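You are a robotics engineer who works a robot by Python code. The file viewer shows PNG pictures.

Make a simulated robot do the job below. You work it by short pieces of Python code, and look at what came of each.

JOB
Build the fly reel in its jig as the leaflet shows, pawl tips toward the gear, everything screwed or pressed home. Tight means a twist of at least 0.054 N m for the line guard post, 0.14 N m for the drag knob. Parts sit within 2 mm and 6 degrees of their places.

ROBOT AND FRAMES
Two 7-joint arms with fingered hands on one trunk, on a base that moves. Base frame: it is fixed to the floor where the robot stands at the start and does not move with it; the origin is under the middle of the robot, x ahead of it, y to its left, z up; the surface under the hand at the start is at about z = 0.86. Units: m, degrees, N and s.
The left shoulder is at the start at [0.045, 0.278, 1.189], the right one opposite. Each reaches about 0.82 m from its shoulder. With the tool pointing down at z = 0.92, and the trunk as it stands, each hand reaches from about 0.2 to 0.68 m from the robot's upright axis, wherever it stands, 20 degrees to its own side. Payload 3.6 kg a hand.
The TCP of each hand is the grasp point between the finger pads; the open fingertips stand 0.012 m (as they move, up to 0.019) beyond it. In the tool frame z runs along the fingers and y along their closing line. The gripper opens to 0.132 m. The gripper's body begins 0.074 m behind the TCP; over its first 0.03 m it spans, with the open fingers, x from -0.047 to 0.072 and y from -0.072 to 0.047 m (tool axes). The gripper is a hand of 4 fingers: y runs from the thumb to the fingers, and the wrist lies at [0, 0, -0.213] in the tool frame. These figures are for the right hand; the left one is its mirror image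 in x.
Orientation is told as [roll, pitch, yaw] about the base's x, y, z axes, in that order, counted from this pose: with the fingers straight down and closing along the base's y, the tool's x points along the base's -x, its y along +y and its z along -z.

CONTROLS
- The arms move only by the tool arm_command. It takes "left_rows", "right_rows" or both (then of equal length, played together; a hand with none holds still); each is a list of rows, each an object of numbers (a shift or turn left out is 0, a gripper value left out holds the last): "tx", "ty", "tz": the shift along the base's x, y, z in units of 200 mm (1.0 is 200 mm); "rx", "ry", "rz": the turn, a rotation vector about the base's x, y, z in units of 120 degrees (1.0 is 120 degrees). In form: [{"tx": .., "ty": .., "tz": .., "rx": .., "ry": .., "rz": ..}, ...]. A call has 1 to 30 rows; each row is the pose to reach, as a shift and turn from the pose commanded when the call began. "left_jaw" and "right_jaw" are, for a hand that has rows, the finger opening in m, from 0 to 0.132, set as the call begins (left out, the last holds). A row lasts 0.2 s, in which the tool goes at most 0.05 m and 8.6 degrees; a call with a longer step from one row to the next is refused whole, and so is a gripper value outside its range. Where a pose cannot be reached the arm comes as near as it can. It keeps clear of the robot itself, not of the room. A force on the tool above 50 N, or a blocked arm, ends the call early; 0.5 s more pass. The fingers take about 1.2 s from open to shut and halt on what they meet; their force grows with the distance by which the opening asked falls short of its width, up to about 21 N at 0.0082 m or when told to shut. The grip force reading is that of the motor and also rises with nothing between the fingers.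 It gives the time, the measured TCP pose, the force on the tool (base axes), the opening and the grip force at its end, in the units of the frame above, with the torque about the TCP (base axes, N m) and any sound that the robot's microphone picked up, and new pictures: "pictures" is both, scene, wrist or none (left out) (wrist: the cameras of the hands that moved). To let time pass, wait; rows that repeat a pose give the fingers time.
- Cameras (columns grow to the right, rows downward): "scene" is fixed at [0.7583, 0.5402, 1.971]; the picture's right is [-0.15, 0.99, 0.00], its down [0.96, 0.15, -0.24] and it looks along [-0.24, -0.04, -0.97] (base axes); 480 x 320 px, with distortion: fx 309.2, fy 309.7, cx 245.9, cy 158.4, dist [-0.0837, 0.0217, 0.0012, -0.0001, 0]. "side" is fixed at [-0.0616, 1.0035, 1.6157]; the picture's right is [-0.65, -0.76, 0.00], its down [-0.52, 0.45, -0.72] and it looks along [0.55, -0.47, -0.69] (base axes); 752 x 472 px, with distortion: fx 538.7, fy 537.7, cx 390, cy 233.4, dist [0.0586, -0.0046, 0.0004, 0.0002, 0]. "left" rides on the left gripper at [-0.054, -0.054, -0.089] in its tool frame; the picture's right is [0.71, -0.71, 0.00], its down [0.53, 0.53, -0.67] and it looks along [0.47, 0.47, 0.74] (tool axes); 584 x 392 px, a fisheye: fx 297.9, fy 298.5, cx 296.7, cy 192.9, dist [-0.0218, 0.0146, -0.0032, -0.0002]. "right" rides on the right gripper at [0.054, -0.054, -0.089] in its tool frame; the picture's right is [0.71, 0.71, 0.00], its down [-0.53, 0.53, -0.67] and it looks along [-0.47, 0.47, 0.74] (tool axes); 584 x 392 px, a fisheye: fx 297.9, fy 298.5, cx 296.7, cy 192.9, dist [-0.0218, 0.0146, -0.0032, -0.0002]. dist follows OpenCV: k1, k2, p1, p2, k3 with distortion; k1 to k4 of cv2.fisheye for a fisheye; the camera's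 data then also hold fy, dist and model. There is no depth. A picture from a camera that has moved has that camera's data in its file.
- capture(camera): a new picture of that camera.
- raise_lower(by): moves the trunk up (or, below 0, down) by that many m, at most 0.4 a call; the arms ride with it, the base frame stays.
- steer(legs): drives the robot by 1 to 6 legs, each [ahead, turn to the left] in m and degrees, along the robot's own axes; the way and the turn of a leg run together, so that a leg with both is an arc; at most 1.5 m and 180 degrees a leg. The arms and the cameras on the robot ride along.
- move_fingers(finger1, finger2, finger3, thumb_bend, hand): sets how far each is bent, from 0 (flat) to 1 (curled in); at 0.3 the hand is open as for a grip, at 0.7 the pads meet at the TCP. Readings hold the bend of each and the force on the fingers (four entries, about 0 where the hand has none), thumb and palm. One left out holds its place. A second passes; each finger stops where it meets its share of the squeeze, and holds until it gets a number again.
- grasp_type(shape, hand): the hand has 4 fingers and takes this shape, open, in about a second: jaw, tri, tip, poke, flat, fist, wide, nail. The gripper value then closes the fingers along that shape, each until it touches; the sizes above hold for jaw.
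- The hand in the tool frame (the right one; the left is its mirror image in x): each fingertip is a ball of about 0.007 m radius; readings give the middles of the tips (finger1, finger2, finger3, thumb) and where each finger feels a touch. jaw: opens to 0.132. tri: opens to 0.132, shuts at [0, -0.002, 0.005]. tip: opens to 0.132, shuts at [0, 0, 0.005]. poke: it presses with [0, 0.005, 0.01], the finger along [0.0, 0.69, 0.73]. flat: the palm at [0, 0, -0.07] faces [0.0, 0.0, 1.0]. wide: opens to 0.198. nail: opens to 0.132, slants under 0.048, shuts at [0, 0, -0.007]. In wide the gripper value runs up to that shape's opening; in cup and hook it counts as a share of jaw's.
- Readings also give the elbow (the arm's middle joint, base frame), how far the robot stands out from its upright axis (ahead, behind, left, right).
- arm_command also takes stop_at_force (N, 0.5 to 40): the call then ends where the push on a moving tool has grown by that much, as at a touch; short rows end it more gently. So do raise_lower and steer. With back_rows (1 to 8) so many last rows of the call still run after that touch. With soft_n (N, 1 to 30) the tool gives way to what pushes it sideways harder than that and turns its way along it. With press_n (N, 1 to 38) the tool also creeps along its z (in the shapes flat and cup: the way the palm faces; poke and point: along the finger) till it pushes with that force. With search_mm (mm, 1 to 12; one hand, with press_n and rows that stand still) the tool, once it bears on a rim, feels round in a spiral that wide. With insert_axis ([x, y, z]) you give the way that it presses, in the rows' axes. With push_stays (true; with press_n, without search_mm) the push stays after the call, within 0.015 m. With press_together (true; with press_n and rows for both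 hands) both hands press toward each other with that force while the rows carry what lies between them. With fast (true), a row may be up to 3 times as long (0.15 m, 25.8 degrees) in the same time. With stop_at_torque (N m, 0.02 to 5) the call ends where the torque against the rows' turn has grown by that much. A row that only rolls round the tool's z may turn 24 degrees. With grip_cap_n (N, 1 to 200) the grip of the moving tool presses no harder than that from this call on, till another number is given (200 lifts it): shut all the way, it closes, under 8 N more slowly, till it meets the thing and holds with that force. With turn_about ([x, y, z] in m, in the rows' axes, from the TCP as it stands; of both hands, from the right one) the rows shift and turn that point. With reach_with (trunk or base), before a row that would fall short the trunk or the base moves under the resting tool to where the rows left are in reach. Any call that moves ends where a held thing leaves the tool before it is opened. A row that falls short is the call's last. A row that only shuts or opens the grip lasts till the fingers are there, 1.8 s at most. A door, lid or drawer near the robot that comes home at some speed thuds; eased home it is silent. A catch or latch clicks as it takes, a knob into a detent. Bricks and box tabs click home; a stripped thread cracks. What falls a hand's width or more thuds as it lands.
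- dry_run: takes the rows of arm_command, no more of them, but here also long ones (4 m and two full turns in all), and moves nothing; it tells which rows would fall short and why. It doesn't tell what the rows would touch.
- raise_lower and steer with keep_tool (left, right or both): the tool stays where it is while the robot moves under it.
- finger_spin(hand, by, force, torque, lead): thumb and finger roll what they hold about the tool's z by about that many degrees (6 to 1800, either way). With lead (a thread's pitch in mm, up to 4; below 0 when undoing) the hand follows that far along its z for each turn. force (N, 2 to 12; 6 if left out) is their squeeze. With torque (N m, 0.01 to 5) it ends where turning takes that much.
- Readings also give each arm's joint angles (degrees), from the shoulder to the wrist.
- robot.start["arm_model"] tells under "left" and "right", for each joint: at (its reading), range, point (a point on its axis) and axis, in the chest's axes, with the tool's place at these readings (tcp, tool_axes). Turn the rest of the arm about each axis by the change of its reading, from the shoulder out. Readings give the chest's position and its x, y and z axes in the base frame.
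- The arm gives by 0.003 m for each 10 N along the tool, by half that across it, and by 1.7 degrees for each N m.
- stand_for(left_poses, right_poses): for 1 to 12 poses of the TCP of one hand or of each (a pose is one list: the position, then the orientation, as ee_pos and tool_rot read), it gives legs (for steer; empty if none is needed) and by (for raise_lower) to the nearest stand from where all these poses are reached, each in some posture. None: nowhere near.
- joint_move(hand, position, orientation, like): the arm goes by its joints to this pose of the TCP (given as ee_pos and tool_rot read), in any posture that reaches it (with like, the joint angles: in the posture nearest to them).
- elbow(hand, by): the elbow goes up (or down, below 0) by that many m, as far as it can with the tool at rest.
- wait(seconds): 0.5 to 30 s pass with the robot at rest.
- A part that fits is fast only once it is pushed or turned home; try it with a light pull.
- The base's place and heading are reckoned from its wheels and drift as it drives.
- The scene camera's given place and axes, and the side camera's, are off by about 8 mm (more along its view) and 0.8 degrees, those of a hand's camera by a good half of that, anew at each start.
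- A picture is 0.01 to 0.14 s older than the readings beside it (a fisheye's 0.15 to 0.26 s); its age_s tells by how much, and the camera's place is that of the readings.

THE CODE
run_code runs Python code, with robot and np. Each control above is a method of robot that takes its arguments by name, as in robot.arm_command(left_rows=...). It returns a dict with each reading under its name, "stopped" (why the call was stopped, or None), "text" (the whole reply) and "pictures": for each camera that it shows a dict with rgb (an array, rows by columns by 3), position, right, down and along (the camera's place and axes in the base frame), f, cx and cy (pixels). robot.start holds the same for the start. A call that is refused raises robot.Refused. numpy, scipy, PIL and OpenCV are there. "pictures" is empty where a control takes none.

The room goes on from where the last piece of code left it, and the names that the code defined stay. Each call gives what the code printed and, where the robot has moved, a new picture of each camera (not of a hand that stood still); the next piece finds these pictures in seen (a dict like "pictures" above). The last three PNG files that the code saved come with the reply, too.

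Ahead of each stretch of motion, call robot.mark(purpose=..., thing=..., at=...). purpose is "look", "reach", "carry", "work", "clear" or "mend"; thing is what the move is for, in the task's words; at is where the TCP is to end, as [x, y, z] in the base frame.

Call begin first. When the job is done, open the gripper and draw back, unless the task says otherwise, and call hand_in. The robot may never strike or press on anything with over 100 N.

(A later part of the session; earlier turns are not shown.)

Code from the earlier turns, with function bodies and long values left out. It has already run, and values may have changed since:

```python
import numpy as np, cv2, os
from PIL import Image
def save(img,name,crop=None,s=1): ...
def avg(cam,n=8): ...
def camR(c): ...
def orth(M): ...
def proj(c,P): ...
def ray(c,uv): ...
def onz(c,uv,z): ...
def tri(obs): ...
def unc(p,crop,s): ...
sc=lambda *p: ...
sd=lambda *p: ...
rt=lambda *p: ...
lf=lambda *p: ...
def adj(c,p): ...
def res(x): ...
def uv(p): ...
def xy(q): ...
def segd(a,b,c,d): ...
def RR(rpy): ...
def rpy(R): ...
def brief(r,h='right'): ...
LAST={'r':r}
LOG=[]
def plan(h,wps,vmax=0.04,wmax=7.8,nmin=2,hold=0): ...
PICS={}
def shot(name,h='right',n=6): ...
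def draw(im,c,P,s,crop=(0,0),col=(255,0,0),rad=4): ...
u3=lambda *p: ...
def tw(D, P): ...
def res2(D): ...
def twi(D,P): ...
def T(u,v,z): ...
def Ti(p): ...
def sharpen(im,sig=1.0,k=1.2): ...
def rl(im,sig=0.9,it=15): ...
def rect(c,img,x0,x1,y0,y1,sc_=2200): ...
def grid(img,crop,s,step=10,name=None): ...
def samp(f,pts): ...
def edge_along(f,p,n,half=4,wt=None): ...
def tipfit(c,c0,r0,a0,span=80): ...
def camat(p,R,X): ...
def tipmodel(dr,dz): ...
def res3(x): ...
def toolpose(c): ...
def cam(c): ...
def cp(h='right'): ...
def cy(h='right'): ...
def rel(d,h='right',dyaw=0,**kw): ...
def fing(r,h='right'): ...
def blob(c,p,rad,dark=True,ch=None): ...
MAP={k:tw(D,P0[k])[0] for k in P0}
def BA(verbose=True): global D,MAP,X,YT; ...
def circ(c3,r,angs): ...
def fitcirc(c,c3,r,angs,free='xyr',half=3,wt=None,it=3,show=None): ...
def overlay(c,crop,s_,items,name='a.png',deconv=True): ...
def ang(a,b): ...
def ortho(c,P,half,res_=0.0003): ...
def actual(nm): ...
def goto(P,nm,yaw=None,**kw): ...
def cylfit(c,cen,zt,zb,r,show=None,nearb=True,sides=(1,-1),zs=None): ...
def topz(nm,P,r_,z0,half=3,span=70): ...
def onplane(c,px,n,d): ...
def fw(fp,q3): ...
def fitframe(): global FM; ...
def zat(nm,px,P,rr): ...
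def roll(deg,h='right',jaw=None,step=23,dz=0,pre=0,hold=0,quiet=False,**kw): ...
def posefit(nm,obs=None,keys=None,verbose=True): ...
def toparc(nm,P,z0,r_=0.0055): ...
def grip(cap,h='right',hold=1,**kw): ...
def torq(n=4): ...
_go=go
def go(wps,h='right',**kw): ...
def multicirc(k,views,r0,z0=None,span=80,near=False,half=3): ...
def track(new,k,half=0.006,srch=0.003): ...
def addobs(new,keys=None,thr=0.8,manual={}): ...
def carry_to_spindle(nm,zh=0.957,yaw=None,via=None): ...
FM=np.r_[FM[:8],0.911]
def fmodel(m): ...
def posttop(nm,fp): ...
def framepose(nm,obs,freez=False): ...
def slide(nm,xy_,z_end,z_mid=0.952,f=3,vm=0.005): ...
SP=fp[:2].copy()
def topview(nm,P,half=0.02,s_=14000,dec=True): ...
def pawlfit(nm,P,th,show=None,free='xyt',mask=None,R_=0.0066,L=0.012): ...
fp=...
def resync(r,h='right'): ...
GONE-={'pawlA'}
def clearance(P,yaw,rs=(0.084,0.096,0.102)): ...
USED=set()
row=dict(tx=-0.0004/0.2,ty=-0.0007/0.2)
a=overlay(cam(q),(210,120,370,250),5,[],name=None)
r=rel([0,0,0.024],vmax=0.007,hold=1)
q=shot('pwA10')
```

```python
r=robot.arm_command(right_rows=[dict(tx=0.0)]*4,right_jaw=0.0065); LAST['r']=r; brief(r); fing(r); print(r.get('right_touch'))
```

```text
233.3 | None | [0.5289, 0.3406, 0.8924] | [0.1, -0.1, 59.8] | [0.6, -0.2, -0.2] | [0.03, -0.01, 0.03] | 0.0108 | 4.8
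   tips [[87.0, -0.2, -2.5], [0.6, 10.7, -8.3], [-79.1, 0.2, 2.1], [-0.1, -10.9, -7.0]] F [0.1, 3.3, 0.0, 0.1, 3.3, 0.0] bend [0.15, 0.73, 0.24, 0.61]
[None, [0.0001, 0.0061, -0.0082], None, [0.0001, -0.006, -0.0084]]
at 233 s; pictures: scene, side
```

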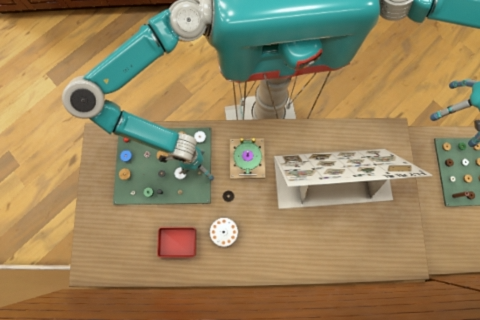

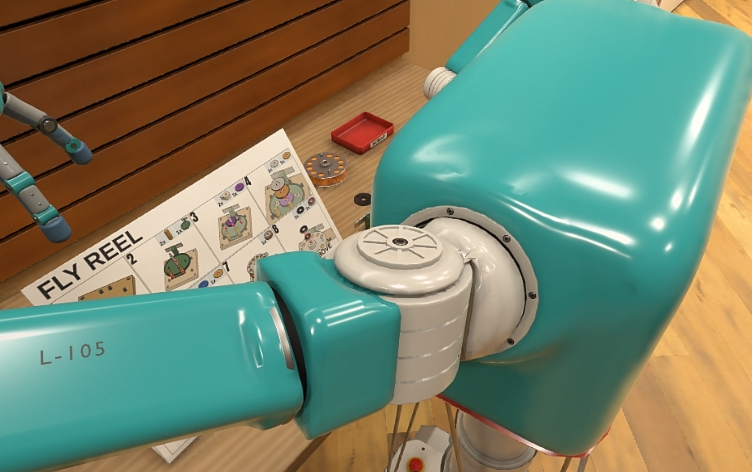

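```python
import inspect
r=LAST['r']
print(r['text'][:2500])
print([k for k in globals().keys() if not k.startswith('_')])
print(list(PICS.keys()))
q=robot.capture(camera='scene'); 
q=q['pictures']['scene'] if 'pictures' in q else q
Image.fromarray(cv2.resize(q['rgb'],None,fx=3,fy=3,interpolation=cv2.INTER_CUBIC)).save('s.png')
q=robot.capture(camera='right'); 
q=q['pictures']['right'] if 'pictures' in q else q
Image.fromarray(cv2.resize(q['rgb'],None,fx=2,fy=2,interpolation=cv2.INTER_CUBIC)).save('r.png')
q=robot.capture(camera='side'); 
q=q['pictures']['side'] if 'pictures' in q else q
Image.fromarray(cv2.resize(q['rgb'],None,fx=2,fy=2,interpolation=cv2.INTER_CUBIC)).save('d.png')
```

```text
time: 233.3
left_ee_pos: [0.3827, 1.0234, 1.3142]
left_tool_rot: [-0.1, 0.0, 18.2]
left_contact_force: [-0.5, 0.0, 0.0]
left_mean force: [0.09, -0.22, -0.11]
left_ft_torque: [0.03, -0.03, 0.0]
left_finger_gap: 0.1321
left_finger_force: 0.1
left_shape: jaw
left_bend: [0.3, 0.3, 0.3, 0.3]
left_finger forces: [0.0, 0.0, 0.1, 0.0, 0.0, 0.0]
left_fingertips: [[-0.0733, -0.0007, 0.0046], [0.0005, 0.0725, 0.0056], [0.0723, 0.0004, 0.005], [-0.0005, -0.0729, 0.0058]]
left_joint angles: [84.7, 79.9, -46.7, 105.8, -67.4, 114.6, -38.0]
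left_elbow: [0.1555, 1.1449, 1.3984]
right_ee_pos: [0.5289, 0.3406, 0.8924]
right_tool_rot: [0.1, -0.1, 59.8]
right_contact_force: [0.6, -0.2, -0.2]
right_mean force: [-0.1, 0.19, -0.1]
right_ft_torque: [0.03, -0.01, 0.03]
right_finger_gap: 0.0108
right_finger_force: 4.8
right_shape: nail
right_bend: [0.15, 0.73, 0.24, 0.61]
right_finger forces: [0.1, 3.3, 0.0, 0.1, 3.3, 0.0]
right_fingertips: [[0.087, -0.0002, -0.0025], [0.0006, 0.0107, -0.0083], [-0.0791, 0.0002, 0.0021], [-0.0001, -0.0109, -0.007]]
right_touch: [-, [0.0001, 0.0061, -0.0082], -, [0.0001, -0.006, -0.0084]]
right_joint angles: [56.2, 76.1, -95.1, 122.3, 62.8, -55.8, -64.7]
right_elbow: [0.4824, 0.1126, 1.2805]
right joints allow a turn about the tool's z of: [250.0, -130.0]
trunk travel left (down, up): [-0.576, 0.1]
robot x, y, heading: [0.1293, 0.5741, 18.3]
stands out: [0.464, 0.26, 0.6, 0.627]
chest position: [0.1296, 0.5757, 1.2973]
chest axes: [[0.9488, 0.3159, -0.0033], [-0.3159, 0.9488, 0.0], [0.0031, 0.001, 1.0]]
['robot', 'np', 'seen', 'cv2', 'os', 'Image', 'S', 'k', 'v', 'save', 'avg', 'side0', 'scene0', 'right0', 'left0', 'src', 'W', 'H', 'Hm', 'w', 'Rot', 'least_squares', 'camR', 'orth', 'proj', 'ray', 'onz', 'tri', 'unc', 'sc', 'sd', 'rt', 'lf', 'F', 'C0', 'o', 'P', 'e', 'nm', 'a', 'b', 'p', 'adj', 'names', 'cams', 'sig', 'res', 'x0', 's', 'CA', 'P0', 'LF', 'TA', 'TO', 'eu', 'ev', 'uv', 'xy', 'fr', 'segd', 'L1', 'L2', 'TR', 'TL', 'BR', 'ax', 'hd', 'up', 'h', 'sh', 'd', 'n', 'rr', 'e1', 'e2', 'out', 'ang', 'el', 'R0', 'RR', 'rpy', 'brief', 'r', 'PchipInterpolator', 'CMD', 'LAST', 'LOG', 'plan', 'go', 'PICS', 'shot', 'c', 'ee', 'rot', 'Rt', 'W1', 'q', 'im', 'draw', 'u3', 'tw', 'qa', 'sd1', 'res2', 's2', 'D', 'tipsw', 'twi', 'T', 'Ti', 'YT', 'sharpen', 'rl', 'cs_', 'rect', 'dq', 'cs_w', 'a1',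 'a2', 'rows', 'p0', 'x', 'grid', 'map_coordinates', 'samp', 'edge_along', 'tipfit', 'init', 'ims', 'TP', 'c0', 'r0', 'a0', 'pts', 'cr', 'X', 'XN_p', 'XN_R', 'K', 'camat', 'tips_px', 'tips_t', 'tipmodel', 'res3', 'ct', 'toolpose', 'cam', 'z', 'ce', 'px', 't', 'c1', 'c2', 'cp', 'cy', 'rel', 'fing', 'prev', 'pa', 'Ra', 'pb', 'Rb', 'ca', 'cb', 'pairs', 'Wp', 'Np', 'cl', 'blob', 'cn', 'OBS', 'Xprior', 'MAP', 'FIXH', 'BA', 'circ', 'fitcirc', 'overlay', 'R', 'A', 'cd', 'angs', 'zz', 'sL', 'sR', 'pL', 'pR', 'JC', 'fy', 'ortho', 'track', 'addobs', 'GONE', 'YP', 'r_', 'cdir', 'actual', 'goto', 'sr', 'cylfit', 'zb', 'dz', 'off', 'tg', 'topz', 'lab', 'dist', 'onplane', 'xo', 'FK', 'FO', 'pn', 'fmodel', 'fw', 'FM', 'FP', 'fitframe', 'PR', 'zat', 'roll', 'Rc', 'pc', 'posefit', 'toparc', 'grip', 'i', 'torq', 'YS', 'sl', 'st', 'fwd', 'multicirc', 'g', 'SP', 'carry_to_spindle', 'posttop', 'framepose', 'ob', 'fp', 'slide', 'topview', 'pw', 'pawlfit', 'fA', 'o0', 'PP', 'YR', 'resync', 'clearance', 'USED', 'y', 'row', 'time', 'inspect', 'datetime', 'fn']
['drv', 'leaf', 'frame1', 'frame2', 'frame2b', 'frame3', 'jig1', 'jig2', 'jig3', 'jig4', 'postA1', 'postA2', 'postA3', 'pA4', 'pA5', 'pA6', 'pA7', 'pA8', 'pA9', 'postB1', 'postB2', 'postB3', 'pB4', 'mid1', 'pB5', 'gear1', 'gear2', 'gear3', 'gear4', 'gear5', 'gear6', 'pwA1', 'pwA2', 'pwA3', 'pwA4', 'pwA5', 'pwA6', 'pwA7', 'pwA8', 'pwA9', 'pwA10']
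at 233 s; pictures: s.png, r.png, d.png
```

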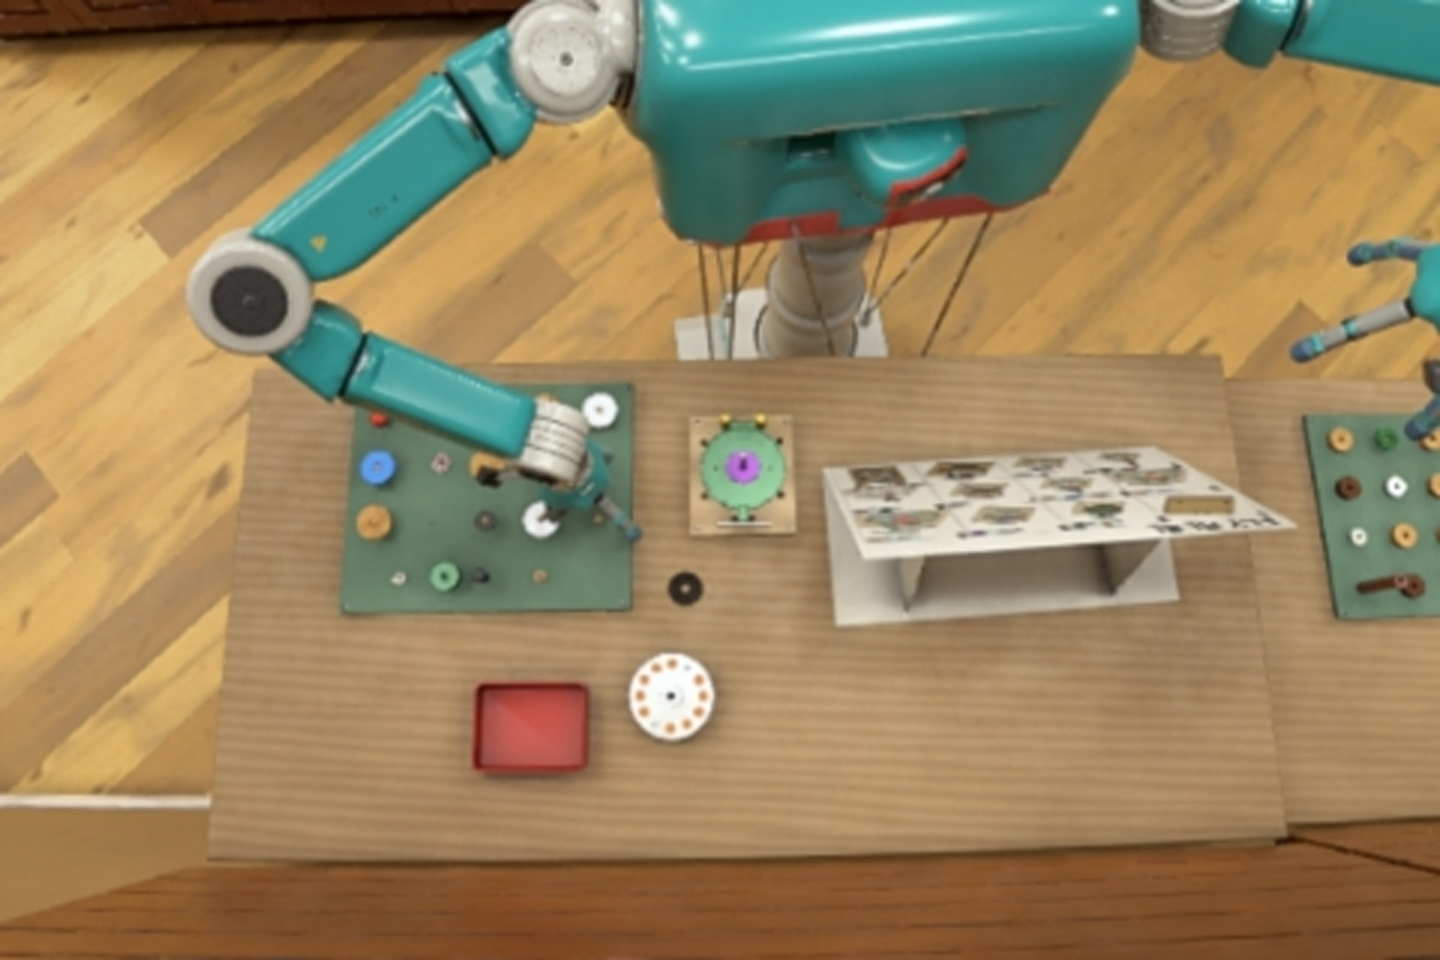

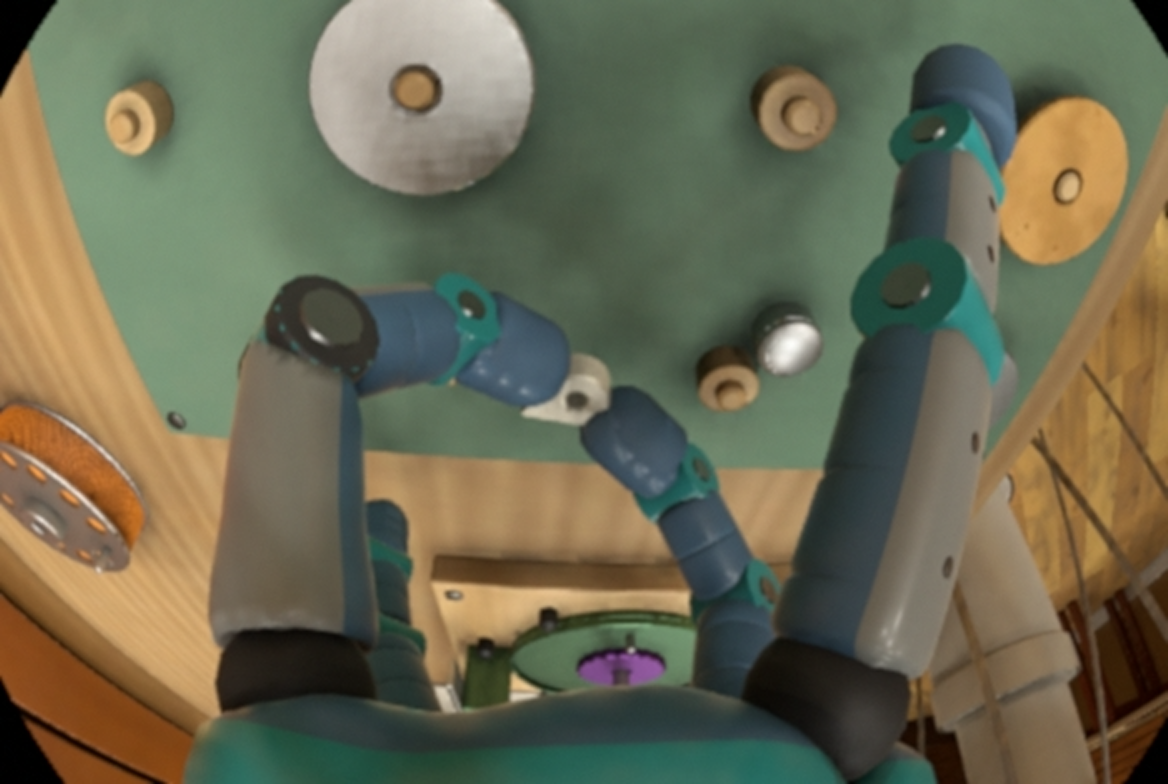

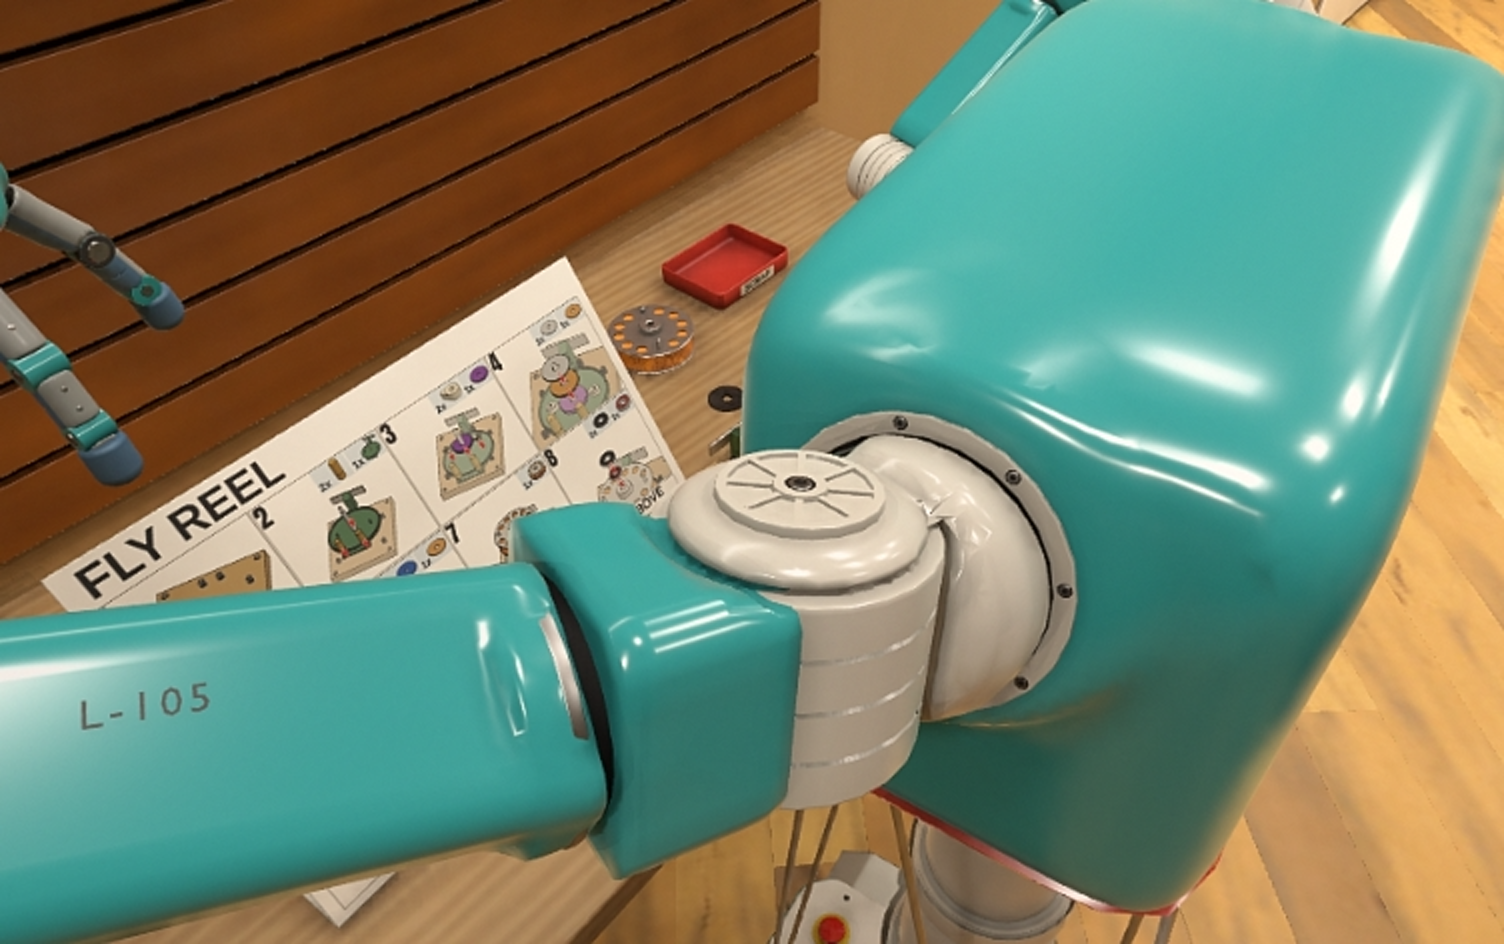

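```python
for k in PICS:
    if 'tips' in PICS[k]: print(k, np.round(PICS[k]['ee'],4), np.round(np.array(PICS[k]['tips'])*1000,1).tolist())
print(type(LOG),len(LOG))
print(LOG[-1] if not isinstance(LOG[-1],dict) else LOG[-1].keys())
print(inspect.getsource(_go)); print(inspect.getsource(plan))
```

```text
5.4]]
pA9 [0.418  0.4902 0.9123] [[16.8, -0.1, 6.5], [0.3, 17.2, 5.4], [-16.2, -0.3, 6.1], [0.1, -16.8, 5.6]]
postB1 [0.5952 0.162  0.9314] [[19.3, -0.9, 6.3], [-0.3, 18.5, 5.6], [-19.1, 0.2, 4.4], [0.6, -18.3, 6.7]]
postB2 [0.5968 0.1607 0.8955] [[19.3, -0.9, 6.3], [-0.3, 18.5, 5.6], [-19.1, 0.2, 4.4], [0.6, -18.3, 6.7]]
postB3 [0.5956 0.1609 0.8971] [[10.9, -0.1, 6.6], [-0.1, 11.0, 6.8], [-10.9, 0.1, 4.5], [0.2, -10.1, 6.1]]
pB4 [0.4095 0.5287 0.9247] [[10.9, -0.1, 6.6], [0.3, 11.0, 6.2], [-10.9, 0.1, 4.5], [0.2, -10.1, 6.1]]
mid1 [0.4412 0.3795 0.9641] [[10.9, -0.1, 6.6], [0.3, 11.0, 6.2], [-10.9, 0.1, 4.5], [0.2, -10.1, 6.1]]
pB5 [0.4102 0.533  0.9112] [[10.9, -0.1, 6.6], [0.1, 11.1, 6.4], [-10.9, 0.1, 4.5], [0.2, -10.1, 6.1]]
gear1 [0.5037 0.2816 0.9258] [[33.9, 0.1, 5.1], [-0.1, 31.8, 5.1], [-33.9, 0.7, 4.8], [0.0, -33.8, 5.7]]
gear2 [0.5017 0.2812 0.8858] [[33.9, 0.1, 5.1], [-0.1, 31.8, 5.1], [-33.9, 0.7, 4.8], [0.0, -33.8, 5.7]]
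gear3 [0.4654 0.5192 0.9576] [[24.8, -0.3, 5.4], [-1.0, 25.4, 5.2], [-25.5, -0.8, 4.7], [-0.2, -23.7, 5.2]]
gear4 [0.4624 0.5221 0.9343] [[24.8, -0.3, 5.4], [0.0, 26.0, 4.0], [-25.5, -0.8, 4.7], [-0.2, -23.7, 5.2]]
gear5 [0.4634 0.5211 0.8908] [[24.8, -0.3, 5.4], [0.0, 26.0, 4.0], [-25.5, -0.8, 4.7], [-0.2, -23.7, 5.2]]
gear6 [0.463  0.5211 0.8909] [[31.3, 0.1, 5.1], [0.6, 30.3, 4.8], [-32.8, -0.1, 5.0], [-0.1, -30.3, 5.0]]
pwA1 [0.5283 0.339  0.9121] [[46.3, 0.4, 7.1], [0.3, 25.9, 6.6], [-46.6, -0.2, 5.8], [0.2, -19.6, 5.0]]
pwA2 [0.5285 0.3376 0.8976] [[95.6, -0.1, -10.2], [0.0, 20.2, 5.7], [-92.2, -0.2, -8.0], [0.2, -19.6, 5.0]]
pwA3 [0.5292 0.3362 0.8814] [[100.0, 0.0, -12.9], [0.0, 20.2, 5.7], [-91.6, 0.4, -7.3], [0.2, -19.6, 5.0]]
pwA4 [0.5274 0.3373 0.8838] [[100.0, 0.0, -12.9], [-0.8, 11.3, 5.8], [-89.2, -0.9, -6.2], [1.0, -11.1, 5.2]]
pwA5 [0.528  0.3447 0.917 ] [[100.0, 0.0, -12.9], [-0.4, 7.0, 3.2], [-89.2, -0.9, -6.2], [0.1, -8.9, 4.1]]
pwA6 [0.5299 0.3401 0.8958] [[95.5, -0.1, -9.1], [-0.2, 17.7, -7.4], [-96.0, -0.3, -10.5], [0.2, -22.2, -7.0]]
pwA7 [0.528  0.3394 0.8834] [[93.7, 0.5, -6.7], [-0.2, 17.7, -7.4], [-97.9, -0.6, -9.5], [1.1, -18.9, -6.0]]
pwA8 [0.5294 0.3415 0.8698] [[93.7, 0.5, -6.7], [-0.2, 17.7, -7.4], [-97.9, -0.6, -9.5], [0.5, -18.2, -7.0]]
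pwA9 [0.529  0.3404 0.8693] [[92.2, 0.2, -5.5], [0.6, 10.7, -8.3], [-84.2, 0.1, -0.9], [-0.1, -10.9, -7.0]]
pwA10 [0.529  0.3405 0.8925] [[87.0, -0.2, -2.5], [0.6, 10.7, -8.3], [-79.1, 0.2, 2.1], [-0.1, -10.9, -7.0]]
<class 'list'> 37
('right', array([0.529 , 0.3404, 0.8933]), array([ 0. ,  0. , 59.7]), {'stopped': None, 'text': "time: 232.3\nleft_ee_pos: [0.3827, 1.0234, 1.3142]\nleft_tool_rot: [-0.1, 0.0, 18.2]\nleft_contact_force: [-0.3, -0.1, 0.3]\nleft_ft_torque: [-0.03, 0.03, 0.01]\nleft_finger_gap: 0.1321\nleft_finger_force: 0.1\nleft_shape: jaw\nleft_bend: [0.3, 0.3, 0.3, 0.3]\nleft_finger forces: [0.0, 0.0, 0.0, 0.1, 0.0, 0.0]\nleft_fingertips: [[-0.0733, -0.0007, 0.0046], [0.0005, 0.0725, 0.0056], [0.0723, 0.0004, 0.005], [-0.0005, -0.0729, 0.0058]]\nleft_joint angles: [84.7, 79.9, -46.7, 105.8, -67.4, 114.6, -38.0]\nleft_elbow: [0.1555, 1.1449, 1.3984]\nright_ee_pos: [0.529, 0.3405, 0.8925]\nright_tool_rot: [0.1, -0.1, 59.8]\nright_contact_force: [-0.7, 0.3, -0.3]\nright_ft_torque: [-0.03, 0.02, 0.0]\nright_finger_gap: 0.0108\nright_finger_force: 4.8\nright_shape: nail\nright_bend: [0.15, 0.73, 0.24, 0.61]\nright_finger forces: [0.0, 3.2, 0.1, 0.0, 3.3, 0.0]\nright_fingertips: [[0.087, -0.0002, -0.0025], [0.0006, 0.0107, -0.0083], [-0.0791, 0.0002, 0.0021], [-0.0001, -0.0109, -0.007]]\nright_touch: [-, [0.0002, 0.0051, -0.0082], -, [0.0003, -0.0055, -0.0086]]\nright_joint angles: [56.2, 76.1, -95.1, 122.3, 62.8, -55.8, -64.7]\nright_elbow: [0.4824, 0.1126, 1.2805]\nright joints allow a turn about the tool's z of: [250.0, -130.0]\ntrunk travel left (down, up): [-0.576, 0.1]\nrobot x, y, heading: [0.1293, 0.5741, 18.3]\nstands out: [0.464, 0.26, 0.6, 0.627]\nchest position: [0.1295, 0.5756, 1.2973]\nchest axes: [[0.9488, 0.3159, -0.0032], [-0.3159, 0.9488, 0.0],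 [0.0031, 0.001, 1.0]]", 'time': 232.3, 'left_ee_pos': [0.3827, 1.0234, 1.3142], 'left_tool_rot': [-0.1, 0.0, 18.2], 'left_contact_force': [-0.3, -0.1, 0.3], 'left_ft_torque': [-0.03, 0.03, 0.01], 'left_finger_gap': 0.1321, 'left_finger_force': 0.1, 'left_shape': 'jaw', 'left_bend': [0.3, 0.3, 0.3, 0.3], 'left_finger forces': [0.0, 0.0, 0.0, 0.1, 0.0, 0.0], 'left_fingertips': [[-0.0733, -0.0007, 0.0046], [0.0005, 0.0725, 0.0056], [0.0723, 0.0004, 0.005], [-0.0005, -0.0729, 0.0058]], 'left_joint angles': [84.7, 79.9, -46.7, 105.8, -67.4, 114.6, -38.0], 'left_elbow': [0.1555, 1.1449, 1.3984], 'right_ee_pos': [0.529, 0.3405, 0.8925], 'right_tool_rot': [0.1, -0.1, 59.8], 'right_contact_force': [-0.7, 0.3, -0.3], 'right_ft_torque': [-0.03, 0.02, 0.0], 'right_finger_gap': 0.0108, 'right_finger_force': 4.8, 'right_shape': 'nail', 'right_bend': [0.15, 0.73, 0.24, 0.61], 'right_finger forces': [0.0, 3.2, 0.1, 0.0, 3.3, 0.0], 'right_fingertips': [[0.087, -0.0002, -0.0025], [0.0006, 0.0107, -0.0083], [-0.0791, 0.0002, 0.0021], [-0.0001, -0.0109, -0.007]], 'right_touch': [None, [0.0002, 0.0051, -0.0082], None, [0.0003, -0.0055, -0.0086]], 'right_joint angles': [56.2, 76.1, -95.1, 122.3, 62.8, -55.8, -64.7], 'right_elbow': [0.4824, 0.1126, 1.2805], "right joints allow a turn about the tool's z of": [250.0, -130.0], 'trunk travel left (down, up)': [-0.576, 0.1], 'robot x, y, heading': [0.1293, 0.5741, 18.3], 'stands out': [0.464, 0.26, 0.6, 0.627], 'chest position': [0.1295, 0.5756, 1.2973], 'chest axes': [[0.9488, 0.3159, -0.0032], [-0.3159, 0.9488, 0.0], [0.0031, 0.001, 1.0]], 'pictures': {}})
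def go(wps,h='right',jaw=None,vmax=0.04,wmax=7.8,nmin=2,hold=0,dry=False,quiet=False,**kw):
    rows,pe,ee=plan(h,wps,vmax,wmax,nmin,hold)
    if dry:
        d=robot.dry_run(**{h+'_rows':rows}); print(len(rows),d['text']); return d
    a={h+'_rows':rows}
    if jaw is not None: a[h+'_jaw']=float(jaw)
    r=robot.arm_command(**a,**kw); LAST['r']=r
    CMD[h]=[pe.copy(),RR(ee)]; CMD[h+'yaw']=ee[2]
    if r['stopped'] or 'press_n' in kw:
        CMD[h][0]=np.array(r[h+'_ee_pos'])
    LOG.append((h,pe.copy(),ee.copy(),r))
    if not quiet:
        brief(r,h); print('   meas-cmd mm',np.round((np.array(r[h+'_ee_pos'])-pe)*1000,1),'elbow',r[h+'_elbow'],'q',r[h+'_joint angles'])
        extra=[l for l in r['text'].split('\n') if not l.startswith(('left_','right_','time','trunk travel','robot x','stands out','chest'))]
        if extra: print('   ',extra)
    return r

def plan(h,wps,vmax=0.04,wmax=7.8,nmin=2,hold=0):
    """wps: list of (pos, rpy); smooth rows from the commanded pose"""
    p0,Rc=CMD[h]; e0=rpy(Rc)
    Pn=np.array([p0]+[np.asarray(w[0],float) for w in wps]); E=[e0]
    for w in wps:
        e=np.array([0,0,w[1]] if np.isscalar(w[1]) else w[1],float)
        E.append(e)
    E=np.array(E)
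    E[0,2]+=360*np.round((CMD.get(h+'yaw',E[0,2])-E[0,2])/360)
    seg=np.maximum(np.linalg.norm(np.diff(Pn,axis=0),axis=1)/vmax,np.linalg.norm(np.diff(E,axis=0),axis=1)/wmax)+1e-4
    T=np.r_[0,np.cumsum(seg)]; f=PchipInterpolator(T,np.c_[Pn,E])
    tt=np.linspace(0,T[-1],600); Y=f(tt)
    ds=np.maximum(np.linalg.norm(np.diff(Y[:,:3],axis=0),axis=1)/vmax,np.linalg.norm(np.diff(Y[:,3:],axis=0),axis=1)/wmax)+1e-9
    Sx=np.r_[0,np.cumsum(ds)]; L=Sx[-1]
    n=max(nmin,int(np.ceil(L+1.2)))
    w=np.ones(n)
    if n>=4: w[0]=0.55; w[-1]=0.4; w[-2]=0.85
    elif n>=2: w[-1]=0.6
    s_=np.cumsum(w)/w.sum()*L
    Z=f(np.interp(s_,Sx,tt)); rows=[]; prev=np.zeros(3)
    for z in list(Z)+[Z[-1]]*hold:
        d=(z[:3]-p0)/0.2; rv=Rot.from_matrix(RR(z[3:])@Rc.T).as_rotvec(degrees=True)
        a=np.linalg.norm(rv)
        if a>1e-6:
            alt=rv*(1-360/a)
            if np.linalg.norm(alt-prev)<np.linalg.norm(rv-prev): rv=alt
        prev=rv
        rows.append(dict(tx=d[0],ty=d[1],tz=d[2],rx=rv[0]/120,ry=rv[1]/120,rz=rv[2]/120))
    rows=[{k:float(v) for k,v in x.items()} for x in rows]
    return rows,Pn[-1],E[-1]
at 233 s; pictures: none, as the robot has not moved
```

```python
for h_,pe_,ee_,r_ in LOG[-12:]:
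    print(r_['time'],r_['right_shape'],np.round(pe_,4),r_['right_bend'],r_['right_finger forces'],r_['right_finger_gap'],r_['right_finger_force'],np.round(np.array(r_['right_fingertips'])*1000,1).tolist())
print({k:np.round(v,4).tolist() for k,v in MAP.items()})
print(GONE,USED,fp,SP)
```

```text
199.2 jaw [0.4639 0.5206 0.957 ] [0.59, 0.58, 0.59, 0.59] [5.7, 4.9, 5.4, 0.0, 4.8, 0.1] 0.0382 6.4 [[24.8, -0.3, 5.4], [-1.0, 25.4, 5.2], [-25.5, -0.8, 4.7], [-0.2, -23.7, 5.2]]
201.1 jaw [0.4622 0.5225 0.8893] [0.59, 0.58, 0.59, 0.59] [5.8, 5.1, 6.2, 0.0, 5.0, 0.0] 0.0384 6.2 [[24.8, -0.3, 5.4], [0.0, 26.0, 4.0], [-25.5, -0.8, 4.7], [-0.2, -23.7, 5.2]]
203.7 jaw [0.4624 0.5214 0.8897] [0.59, 0.58, 0.59, 0.59] [6.4, 5.4, 6.3, 0.1, 4.8, 0.1] 0.038 6.2 [[24.8, -0.3, 5.4], [0.0, 26.0, 4.0], [-25.5, -0.8, 4.7], [-0.2, -23.7, 5.2]]
207.8 jaw [0.5283 0.3369 0.9114] [0.55, 0.55, 0.55, 0.55] [0.1, 0.0, 0.0, 0.0, 0.0, 0.1] 0.0498 0.2 [[31.3, 0.1, 5.1], [0.0, 31.0, 5.0], [-32.8, -0.1, 5.0], [-0.5, -30.3, 4.8]]
211.5 fingers [0.528  0.3355 0.8973] [0.06, 0.62, 0.1, 0.62] [0.0, 0.0, 0.0, 0.0, 0.0, 0.0] 0.084 0.1 [[95.6, -0.1, -10.2], [0.0, 20.2, 5.7], [-92.2, -0.2, -8.0], [0.2, -19.6, 5.0]]
213.5 fingers [0.528  0.3355 0.8783] [0.0, 0.62, 0.11, 0.61] [0.0, 0.1, 0.0, 0.0, 1.9, 0.1] 0.0883 1.2 [[100.0, 0.0, -12.9], [0.0, 20.2, 5.7], [-91.6, 0.4, -7.3], [0.2, -19.6, 5.0]]
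217.5 fingers [0.5292 0.3362 0.8824] [0.0, 0.68, 0.14, 0.66] [0.1, 1.2, 0.0, 0.1, 1.2, 0.1] 0.0873 1.6 [[100.0, 0.0, -12.9], [-0.8, 11.3, 5.8], [-89.2, -0.9, -6.2], [0.1, -11.7, 5.2]]
219.5 fingers [0.4701 0.4898 0.909 ] [0.0, 0.71, 0.14, 0.68] [0.1, 0.0, 0.1, 0.0, 0.0, 0.0] 0.0866 0.0 [[100.0, 0.0, -12.9], [-0.4, 7.0, 3.2], [-89.2, -0.9, -6.2], [0.1, -8.9, 4.1]]
223.4 nail [0.5301 0.3391 0.8948] [0.05, 0.68, 0.06, 0.55] [0.1, 0.0, 0.0, 0.0, 0.0, 0.0] 0.0271 1.3 [[95.5, -0.1, -9.1], [-0.2, 17.7, -7.4], [-96.0, -0.3, -10.5], [0.2, -22.2, -7.0]]
225.7 nail [0.5298 0.3384 0.8831] [0.07, 0.69, 0.05, 0.57] [0.0, 0.0, 0.1, 0.0, 0.1, 0.0] 0.0226 0.0 [[93.7, 0.5, -6.7], [-0.2, 17.7, -7.4], [-97.9, -0.6, -9.5], [1.1, -18.9, -6.0]]
226.9 nail [0.5298 0.3401 0.8751] [0.07, 0.69, 0.05, 0.57] [0.0, 0.1, 0.0, 0.1, 0.1, 0.0] 0.0226 0.1 [[93.7, 0.5, -6.7], [-0.2, 17.7, -7.4], [-97.9, -0.6, -9.5], [1.1, -18.9, -6.0]]
232.3 nail [0.529  0.3404 0.8933] [0.15, 0.73, 0.24, 0.61] [0.0, 3.2, 0.1, 0.0, 3.3, 0.0] 0.0108 4.8 [[87.0, -0.2, -2.5], [0.6, 10.7, -8.3], [-79.1, 0.2, 2.1], [-0.1, -10.9, -7.0]]
{'matscrew_NL': [0.3847, 0.3615, 0.8699], 'matscrew_FL': [0.6472, 0.4115, 0.8699], 'matscrew_NR': [0.4485, 0.0313, 0.8699], 'matscrew_FR': [0.7117, 0.082, 0.8699], 'gear': [0.5016, 0.2819, 0.8816], 'steelA': [0.4224, 0.3361, 0.88], 'steelB': [0.5685, 0.2948, 0.8801], 'corkA': [0.4351, 0.2695, 0.8807], 'corkB': [0.5146, 0.2152, 0.8806], 'corkC': [0.6069, 0.0944, 0.8807], 'blue': [0.5405, 0.0815, 0.881], 'spring': [0.5813, 0.2279, 0.8805], 'knob': [0.6552, 0.1962, 0.8836], 'handle': [0.6488, 0.241, 0.8972], 'postA': [0.4614, 0.1365, 0.899], 'postB': [0.5946, 0.1613, 0.8995], 'bearA': [0.4467, 0.1701, 0.874], 'bearB': [0.5203, 0.1569, 0.874], 'cap': [0.4781, 0.0645, 0.8762], 'pawlA': [0.5281, 0.3374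, 0.8762], 'pawlB': [0.667, 0.1413, 0.8761], 'weight': [0.4799, 0.3329, 0.8776], 'spool': [0.7424, 0.4879, 0.8935], 'blackw': [0.6175, 0.4792, 0.8606], 'pinNR': [0.4408, 0.4698, 0.8768], 'pinNL': [0.4233, 0.5602, 0.8769], 'pinFR': [0.5062, 0.4823, 0.877], 'pinFL': [0.4886, 0.5731, 0.8769], 'pinS1': [0.5277, 0.5225, 0.8769], 'pinS2': [0.5238, 0.5432, 0.8769], 'jscrNR': [0.4173, 0.4562, 0.8736], 'jscrNL': [0.3966, 0.5642, 0.8734], 'jscrFR': [0.5447, 0.4807, 0.8735], 'jscrFL': [0.524, 0.5883, 0.8735], 'peg4': [0.6358, 0.308, 0.879], 'peg3': [0.5552, 0.3613, 0.8778]}
{'knob', 'gear', 'spool', 'postB', 'weight', 'handle', 'postA'} set() [0.4644 0.5224 0.1722 0.9117] [0.4644 0.5223]
at 233 s; pictures: none, as the robot has not moved
```

```python
robot.mark(purpose='carry',thing='pawl',at=[0.459,0.555,0.876])
r=robot.move_fingers(finger1=0.0,finger3=0.0,hand='right'); LAST['r']=r
brief(r); fing(r); print(r['right_shape'],r.get('right_touch'))
print([l for l in r['text'].split('\n') if not l.startswith(('left_','right_','time','trunk travel','robot x','stands out','chest'))])
q=shot('pwA11')
Image.fromarray(np.hstack([grid(rl(PICS[k]['f32']),np.array([240,150,340,240]),6) for k in ['pwA10','pwA11']])).save('a.png')
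```

```text
234.2 | None | [0.5289, 0.3406, 0.8924] | [0.1, -0.1, 59.8] | [0.0, -0.1, 0.3] | [-0.02, 0.0, 0.01] | 0.0723 | 3.1
   tips [[85.7, -0.1, -0.8], [0.6, 10.7, -8.3], [-88.0, -0.1, -2.4], [-0.1, -10.9, -7.0]] F [0.1, 3.6, 0.0, 0.0, 3.6, 0.0] bend [0.15, 0.73, 0.15, 0.61]
fingers [None, [-0.0003, 0.0057, -0.0081], None, [0.0002, -0.0062, -0.0081]]
[]
at 234 s; pictures: scene, right, side, a.png
```

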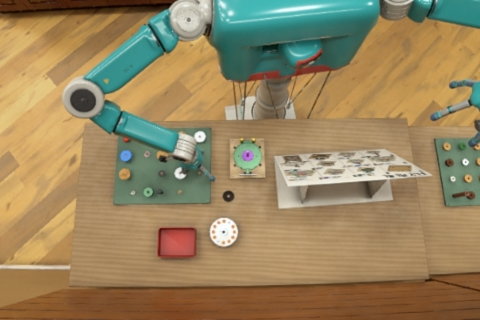

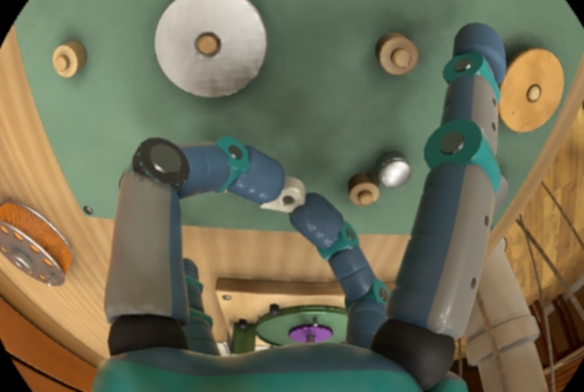

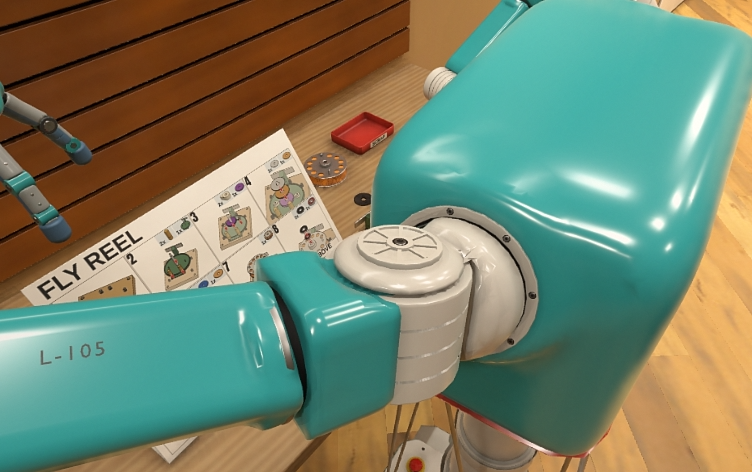

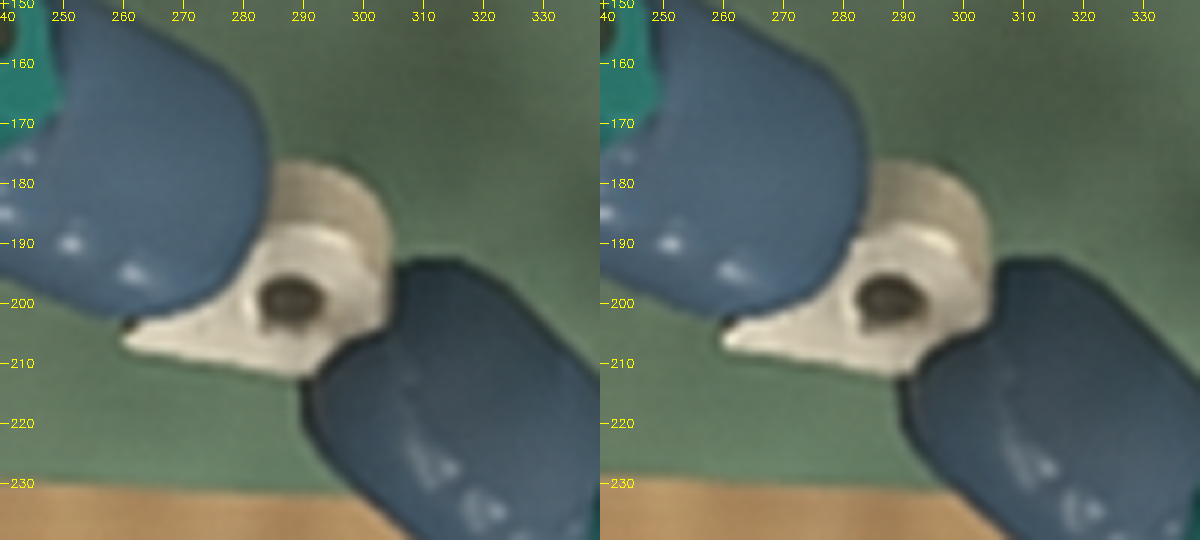

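```python
GONE.add('pawlA')
ppL=fw(fp[:3],fmodel(FM)['ppL']); ppR=fw(fp[:3],fmodel(FM)['ppR']); print(ppL,ppR)
ppL=np.ravel(ppL); ppR=np.ravel(ppR)
off=PICS['pwA10']['cmd'][0]-actual('pwA10'); print(off)
robot.mark(purpose='carry',thing='pawl',at=[float(ppL[0]),float(ppL[1]),0.876])
r=go([((0.527,0.35,0.925),52),((0.505,0.42,0.962),5),((0.474,0.515,0.964),-40),((ppL[0]+0.001,ppL[1]-0.002,0.953),-47),((ppL[0],ppL[1],0.93),-47)],hold=0)
fing(r)
r=go([((ppL[0],ppL[1],0.899),-47)],vmax=0.012,hold=2,stop_at_force=3)
fing(r)
q=shot('pwA12')
Image.fromarray(cv2.resize(rl(q['f32']).clip(0,255).astype(np.uint8),None,fx=2.5,fy=2.5,interpolation=cv2.INTER_CUBIC)).save('a.png')
```

```text
[0.4587 0.555  0.8841] [0.4701 0.4898 0.8841]
[0.0003 0.     0.0008]
237.8 | None | [0.457, 0.5529, 0.9272] | [0.0, -0.5, -46.9] | [-0.5, 0.1, -0.4] | [-0.01, 0.01, 0.03] | 0.0702 | 3.5
   meas-cmd mm [-1.7 -2.1 -2.8] elbow [0.5354, 0.2814, 1.1846] q [56.9, 38.3, -80.1, 119.5, 60.3, -85.2, 67.8]
    ["right joints allow a turn about the tool's z of: [130.0, -280.0]"]
   tips [[84.1, 0.3, 0.5], [0.6, 10.7, -8.3], [-88.0, -0.1, -2.4], [-0.1, -10.9, -7.0]] F [0.0, 3.6, 0.1, 0.0, 3.5, 0.0] bend [0.17, 0.73, 0.14, 0.61]
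239.6 | None | [0.4569, 0.5552, 0.8988] | [-0.1, -0.3, -46.6] | [-0.6, 0.3, 0.2] | [0.03, -0.01, 0.04] | 0.0702 | 3.6
   meas-cmd mm [-1.8  0.2 -0.2] elbow [0.528, 0.278, 1.1661] q [54.5, 37.0, -82.2, 116.0, 56.9, -82.5, 66.2]
    ["right joints allow a turn about the tool's z of: [140.0, -290.0]"]
   tips [[84.1, 0.3, 0.5], [0.6, 10.7, -8.3], [-88.0, -0.1, -2.4], [-0.1, -10.9, -7.0]] F [0.0, 3.6, 0.0, 0.0, 3.6, 0.0] bend [0.17, 0.73, 0.14, 0.61]
at 240 s; pictures: scene, right, side, a.png
```

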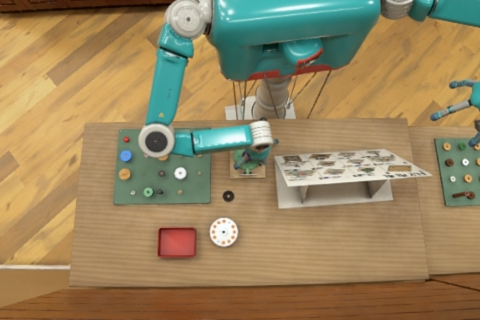

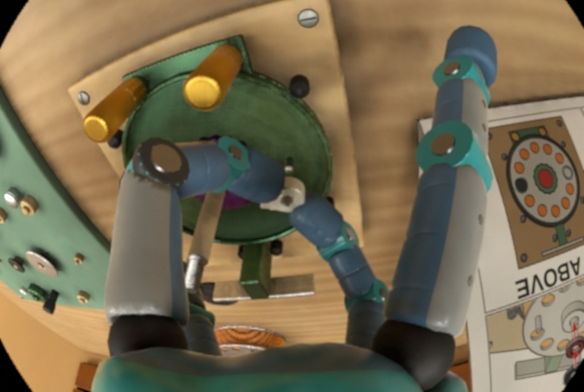

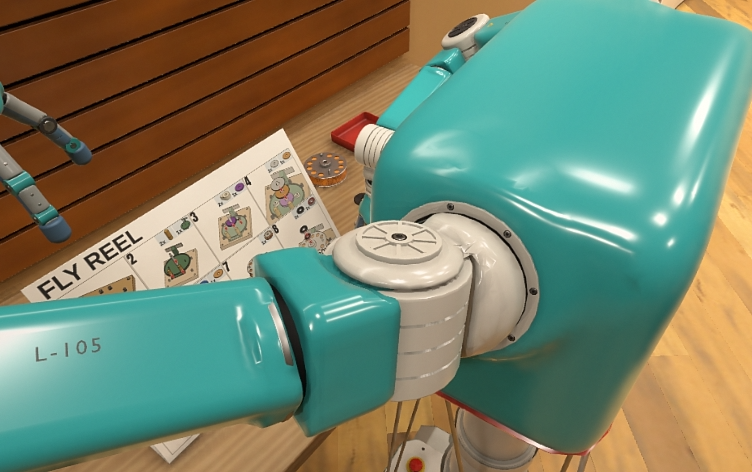

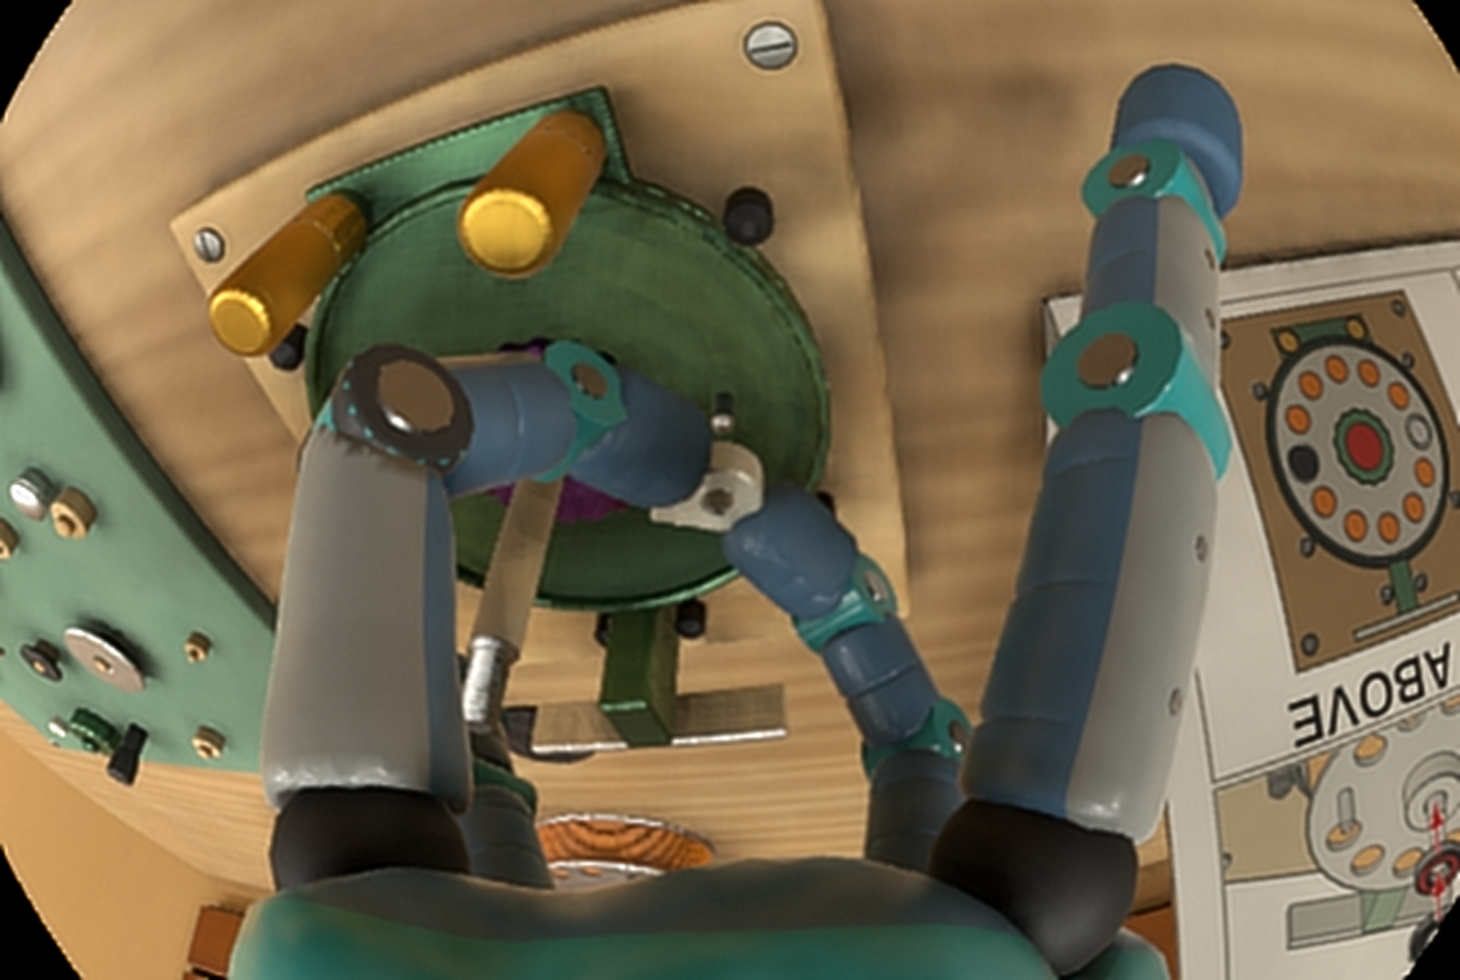

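```python
r=robot.move_fingers(finger1=0.0,finger3=0.0,hand='right'); LAST['r']=r
brief(r); fing(r)
q=shot('pwA13')
posefit('pwA13',keys=['jscrNL','jscrNR','pinNL','matscrew_FL','peg4','peg3'])
c=cam('pwA13'); M=fmodel(FM)
ob=posttop('pwA13',fp[:3]); print(ob)
pts=np.array([np.ravel(fw(fp[:3],M[k])) for k in M])
overlay(c,np.array([170,60,350,300]),5,[(proj(c,pts),)])
```

```text
240.5 | None | [0.4571, 0.5551, 0.899] | [0.0, -0.3, -46.6] | [0.4, -0.2, 0.2] | [0.01, 0.0, 0.03] | 0.0722 | 3.6
   tips [[86.1, -0.7, -0.9], [0.6, 10.7, -8.3], [-88.0, -0.1, -2.4], [-0.1, -10.9, -7.0]] F [0.0, 3.5, 0.0, 0.0, 3.6, 0.1] bend [0.16, 0.73, 0.14, 0.61]
pwA13 pose [0.4573 0.5546 0.8985] [  0.05  -0.27 -46.68] dp [-0.1 -0.8 -0.4] n 5 err {'jscrNL': 0.3, 'jscrNR': 0.6, 'pinNL': 0.2, 'peg4': 0.2, 'peg3': 0.6}
{'postR': (np.float64(95.15515052151463), np.float64(127.36432718103033)), 'postL': (np.float64(201.34358730904762), np.float64(90.78446903727563))}
at 241 s; pictures: scene, side, a.png
```

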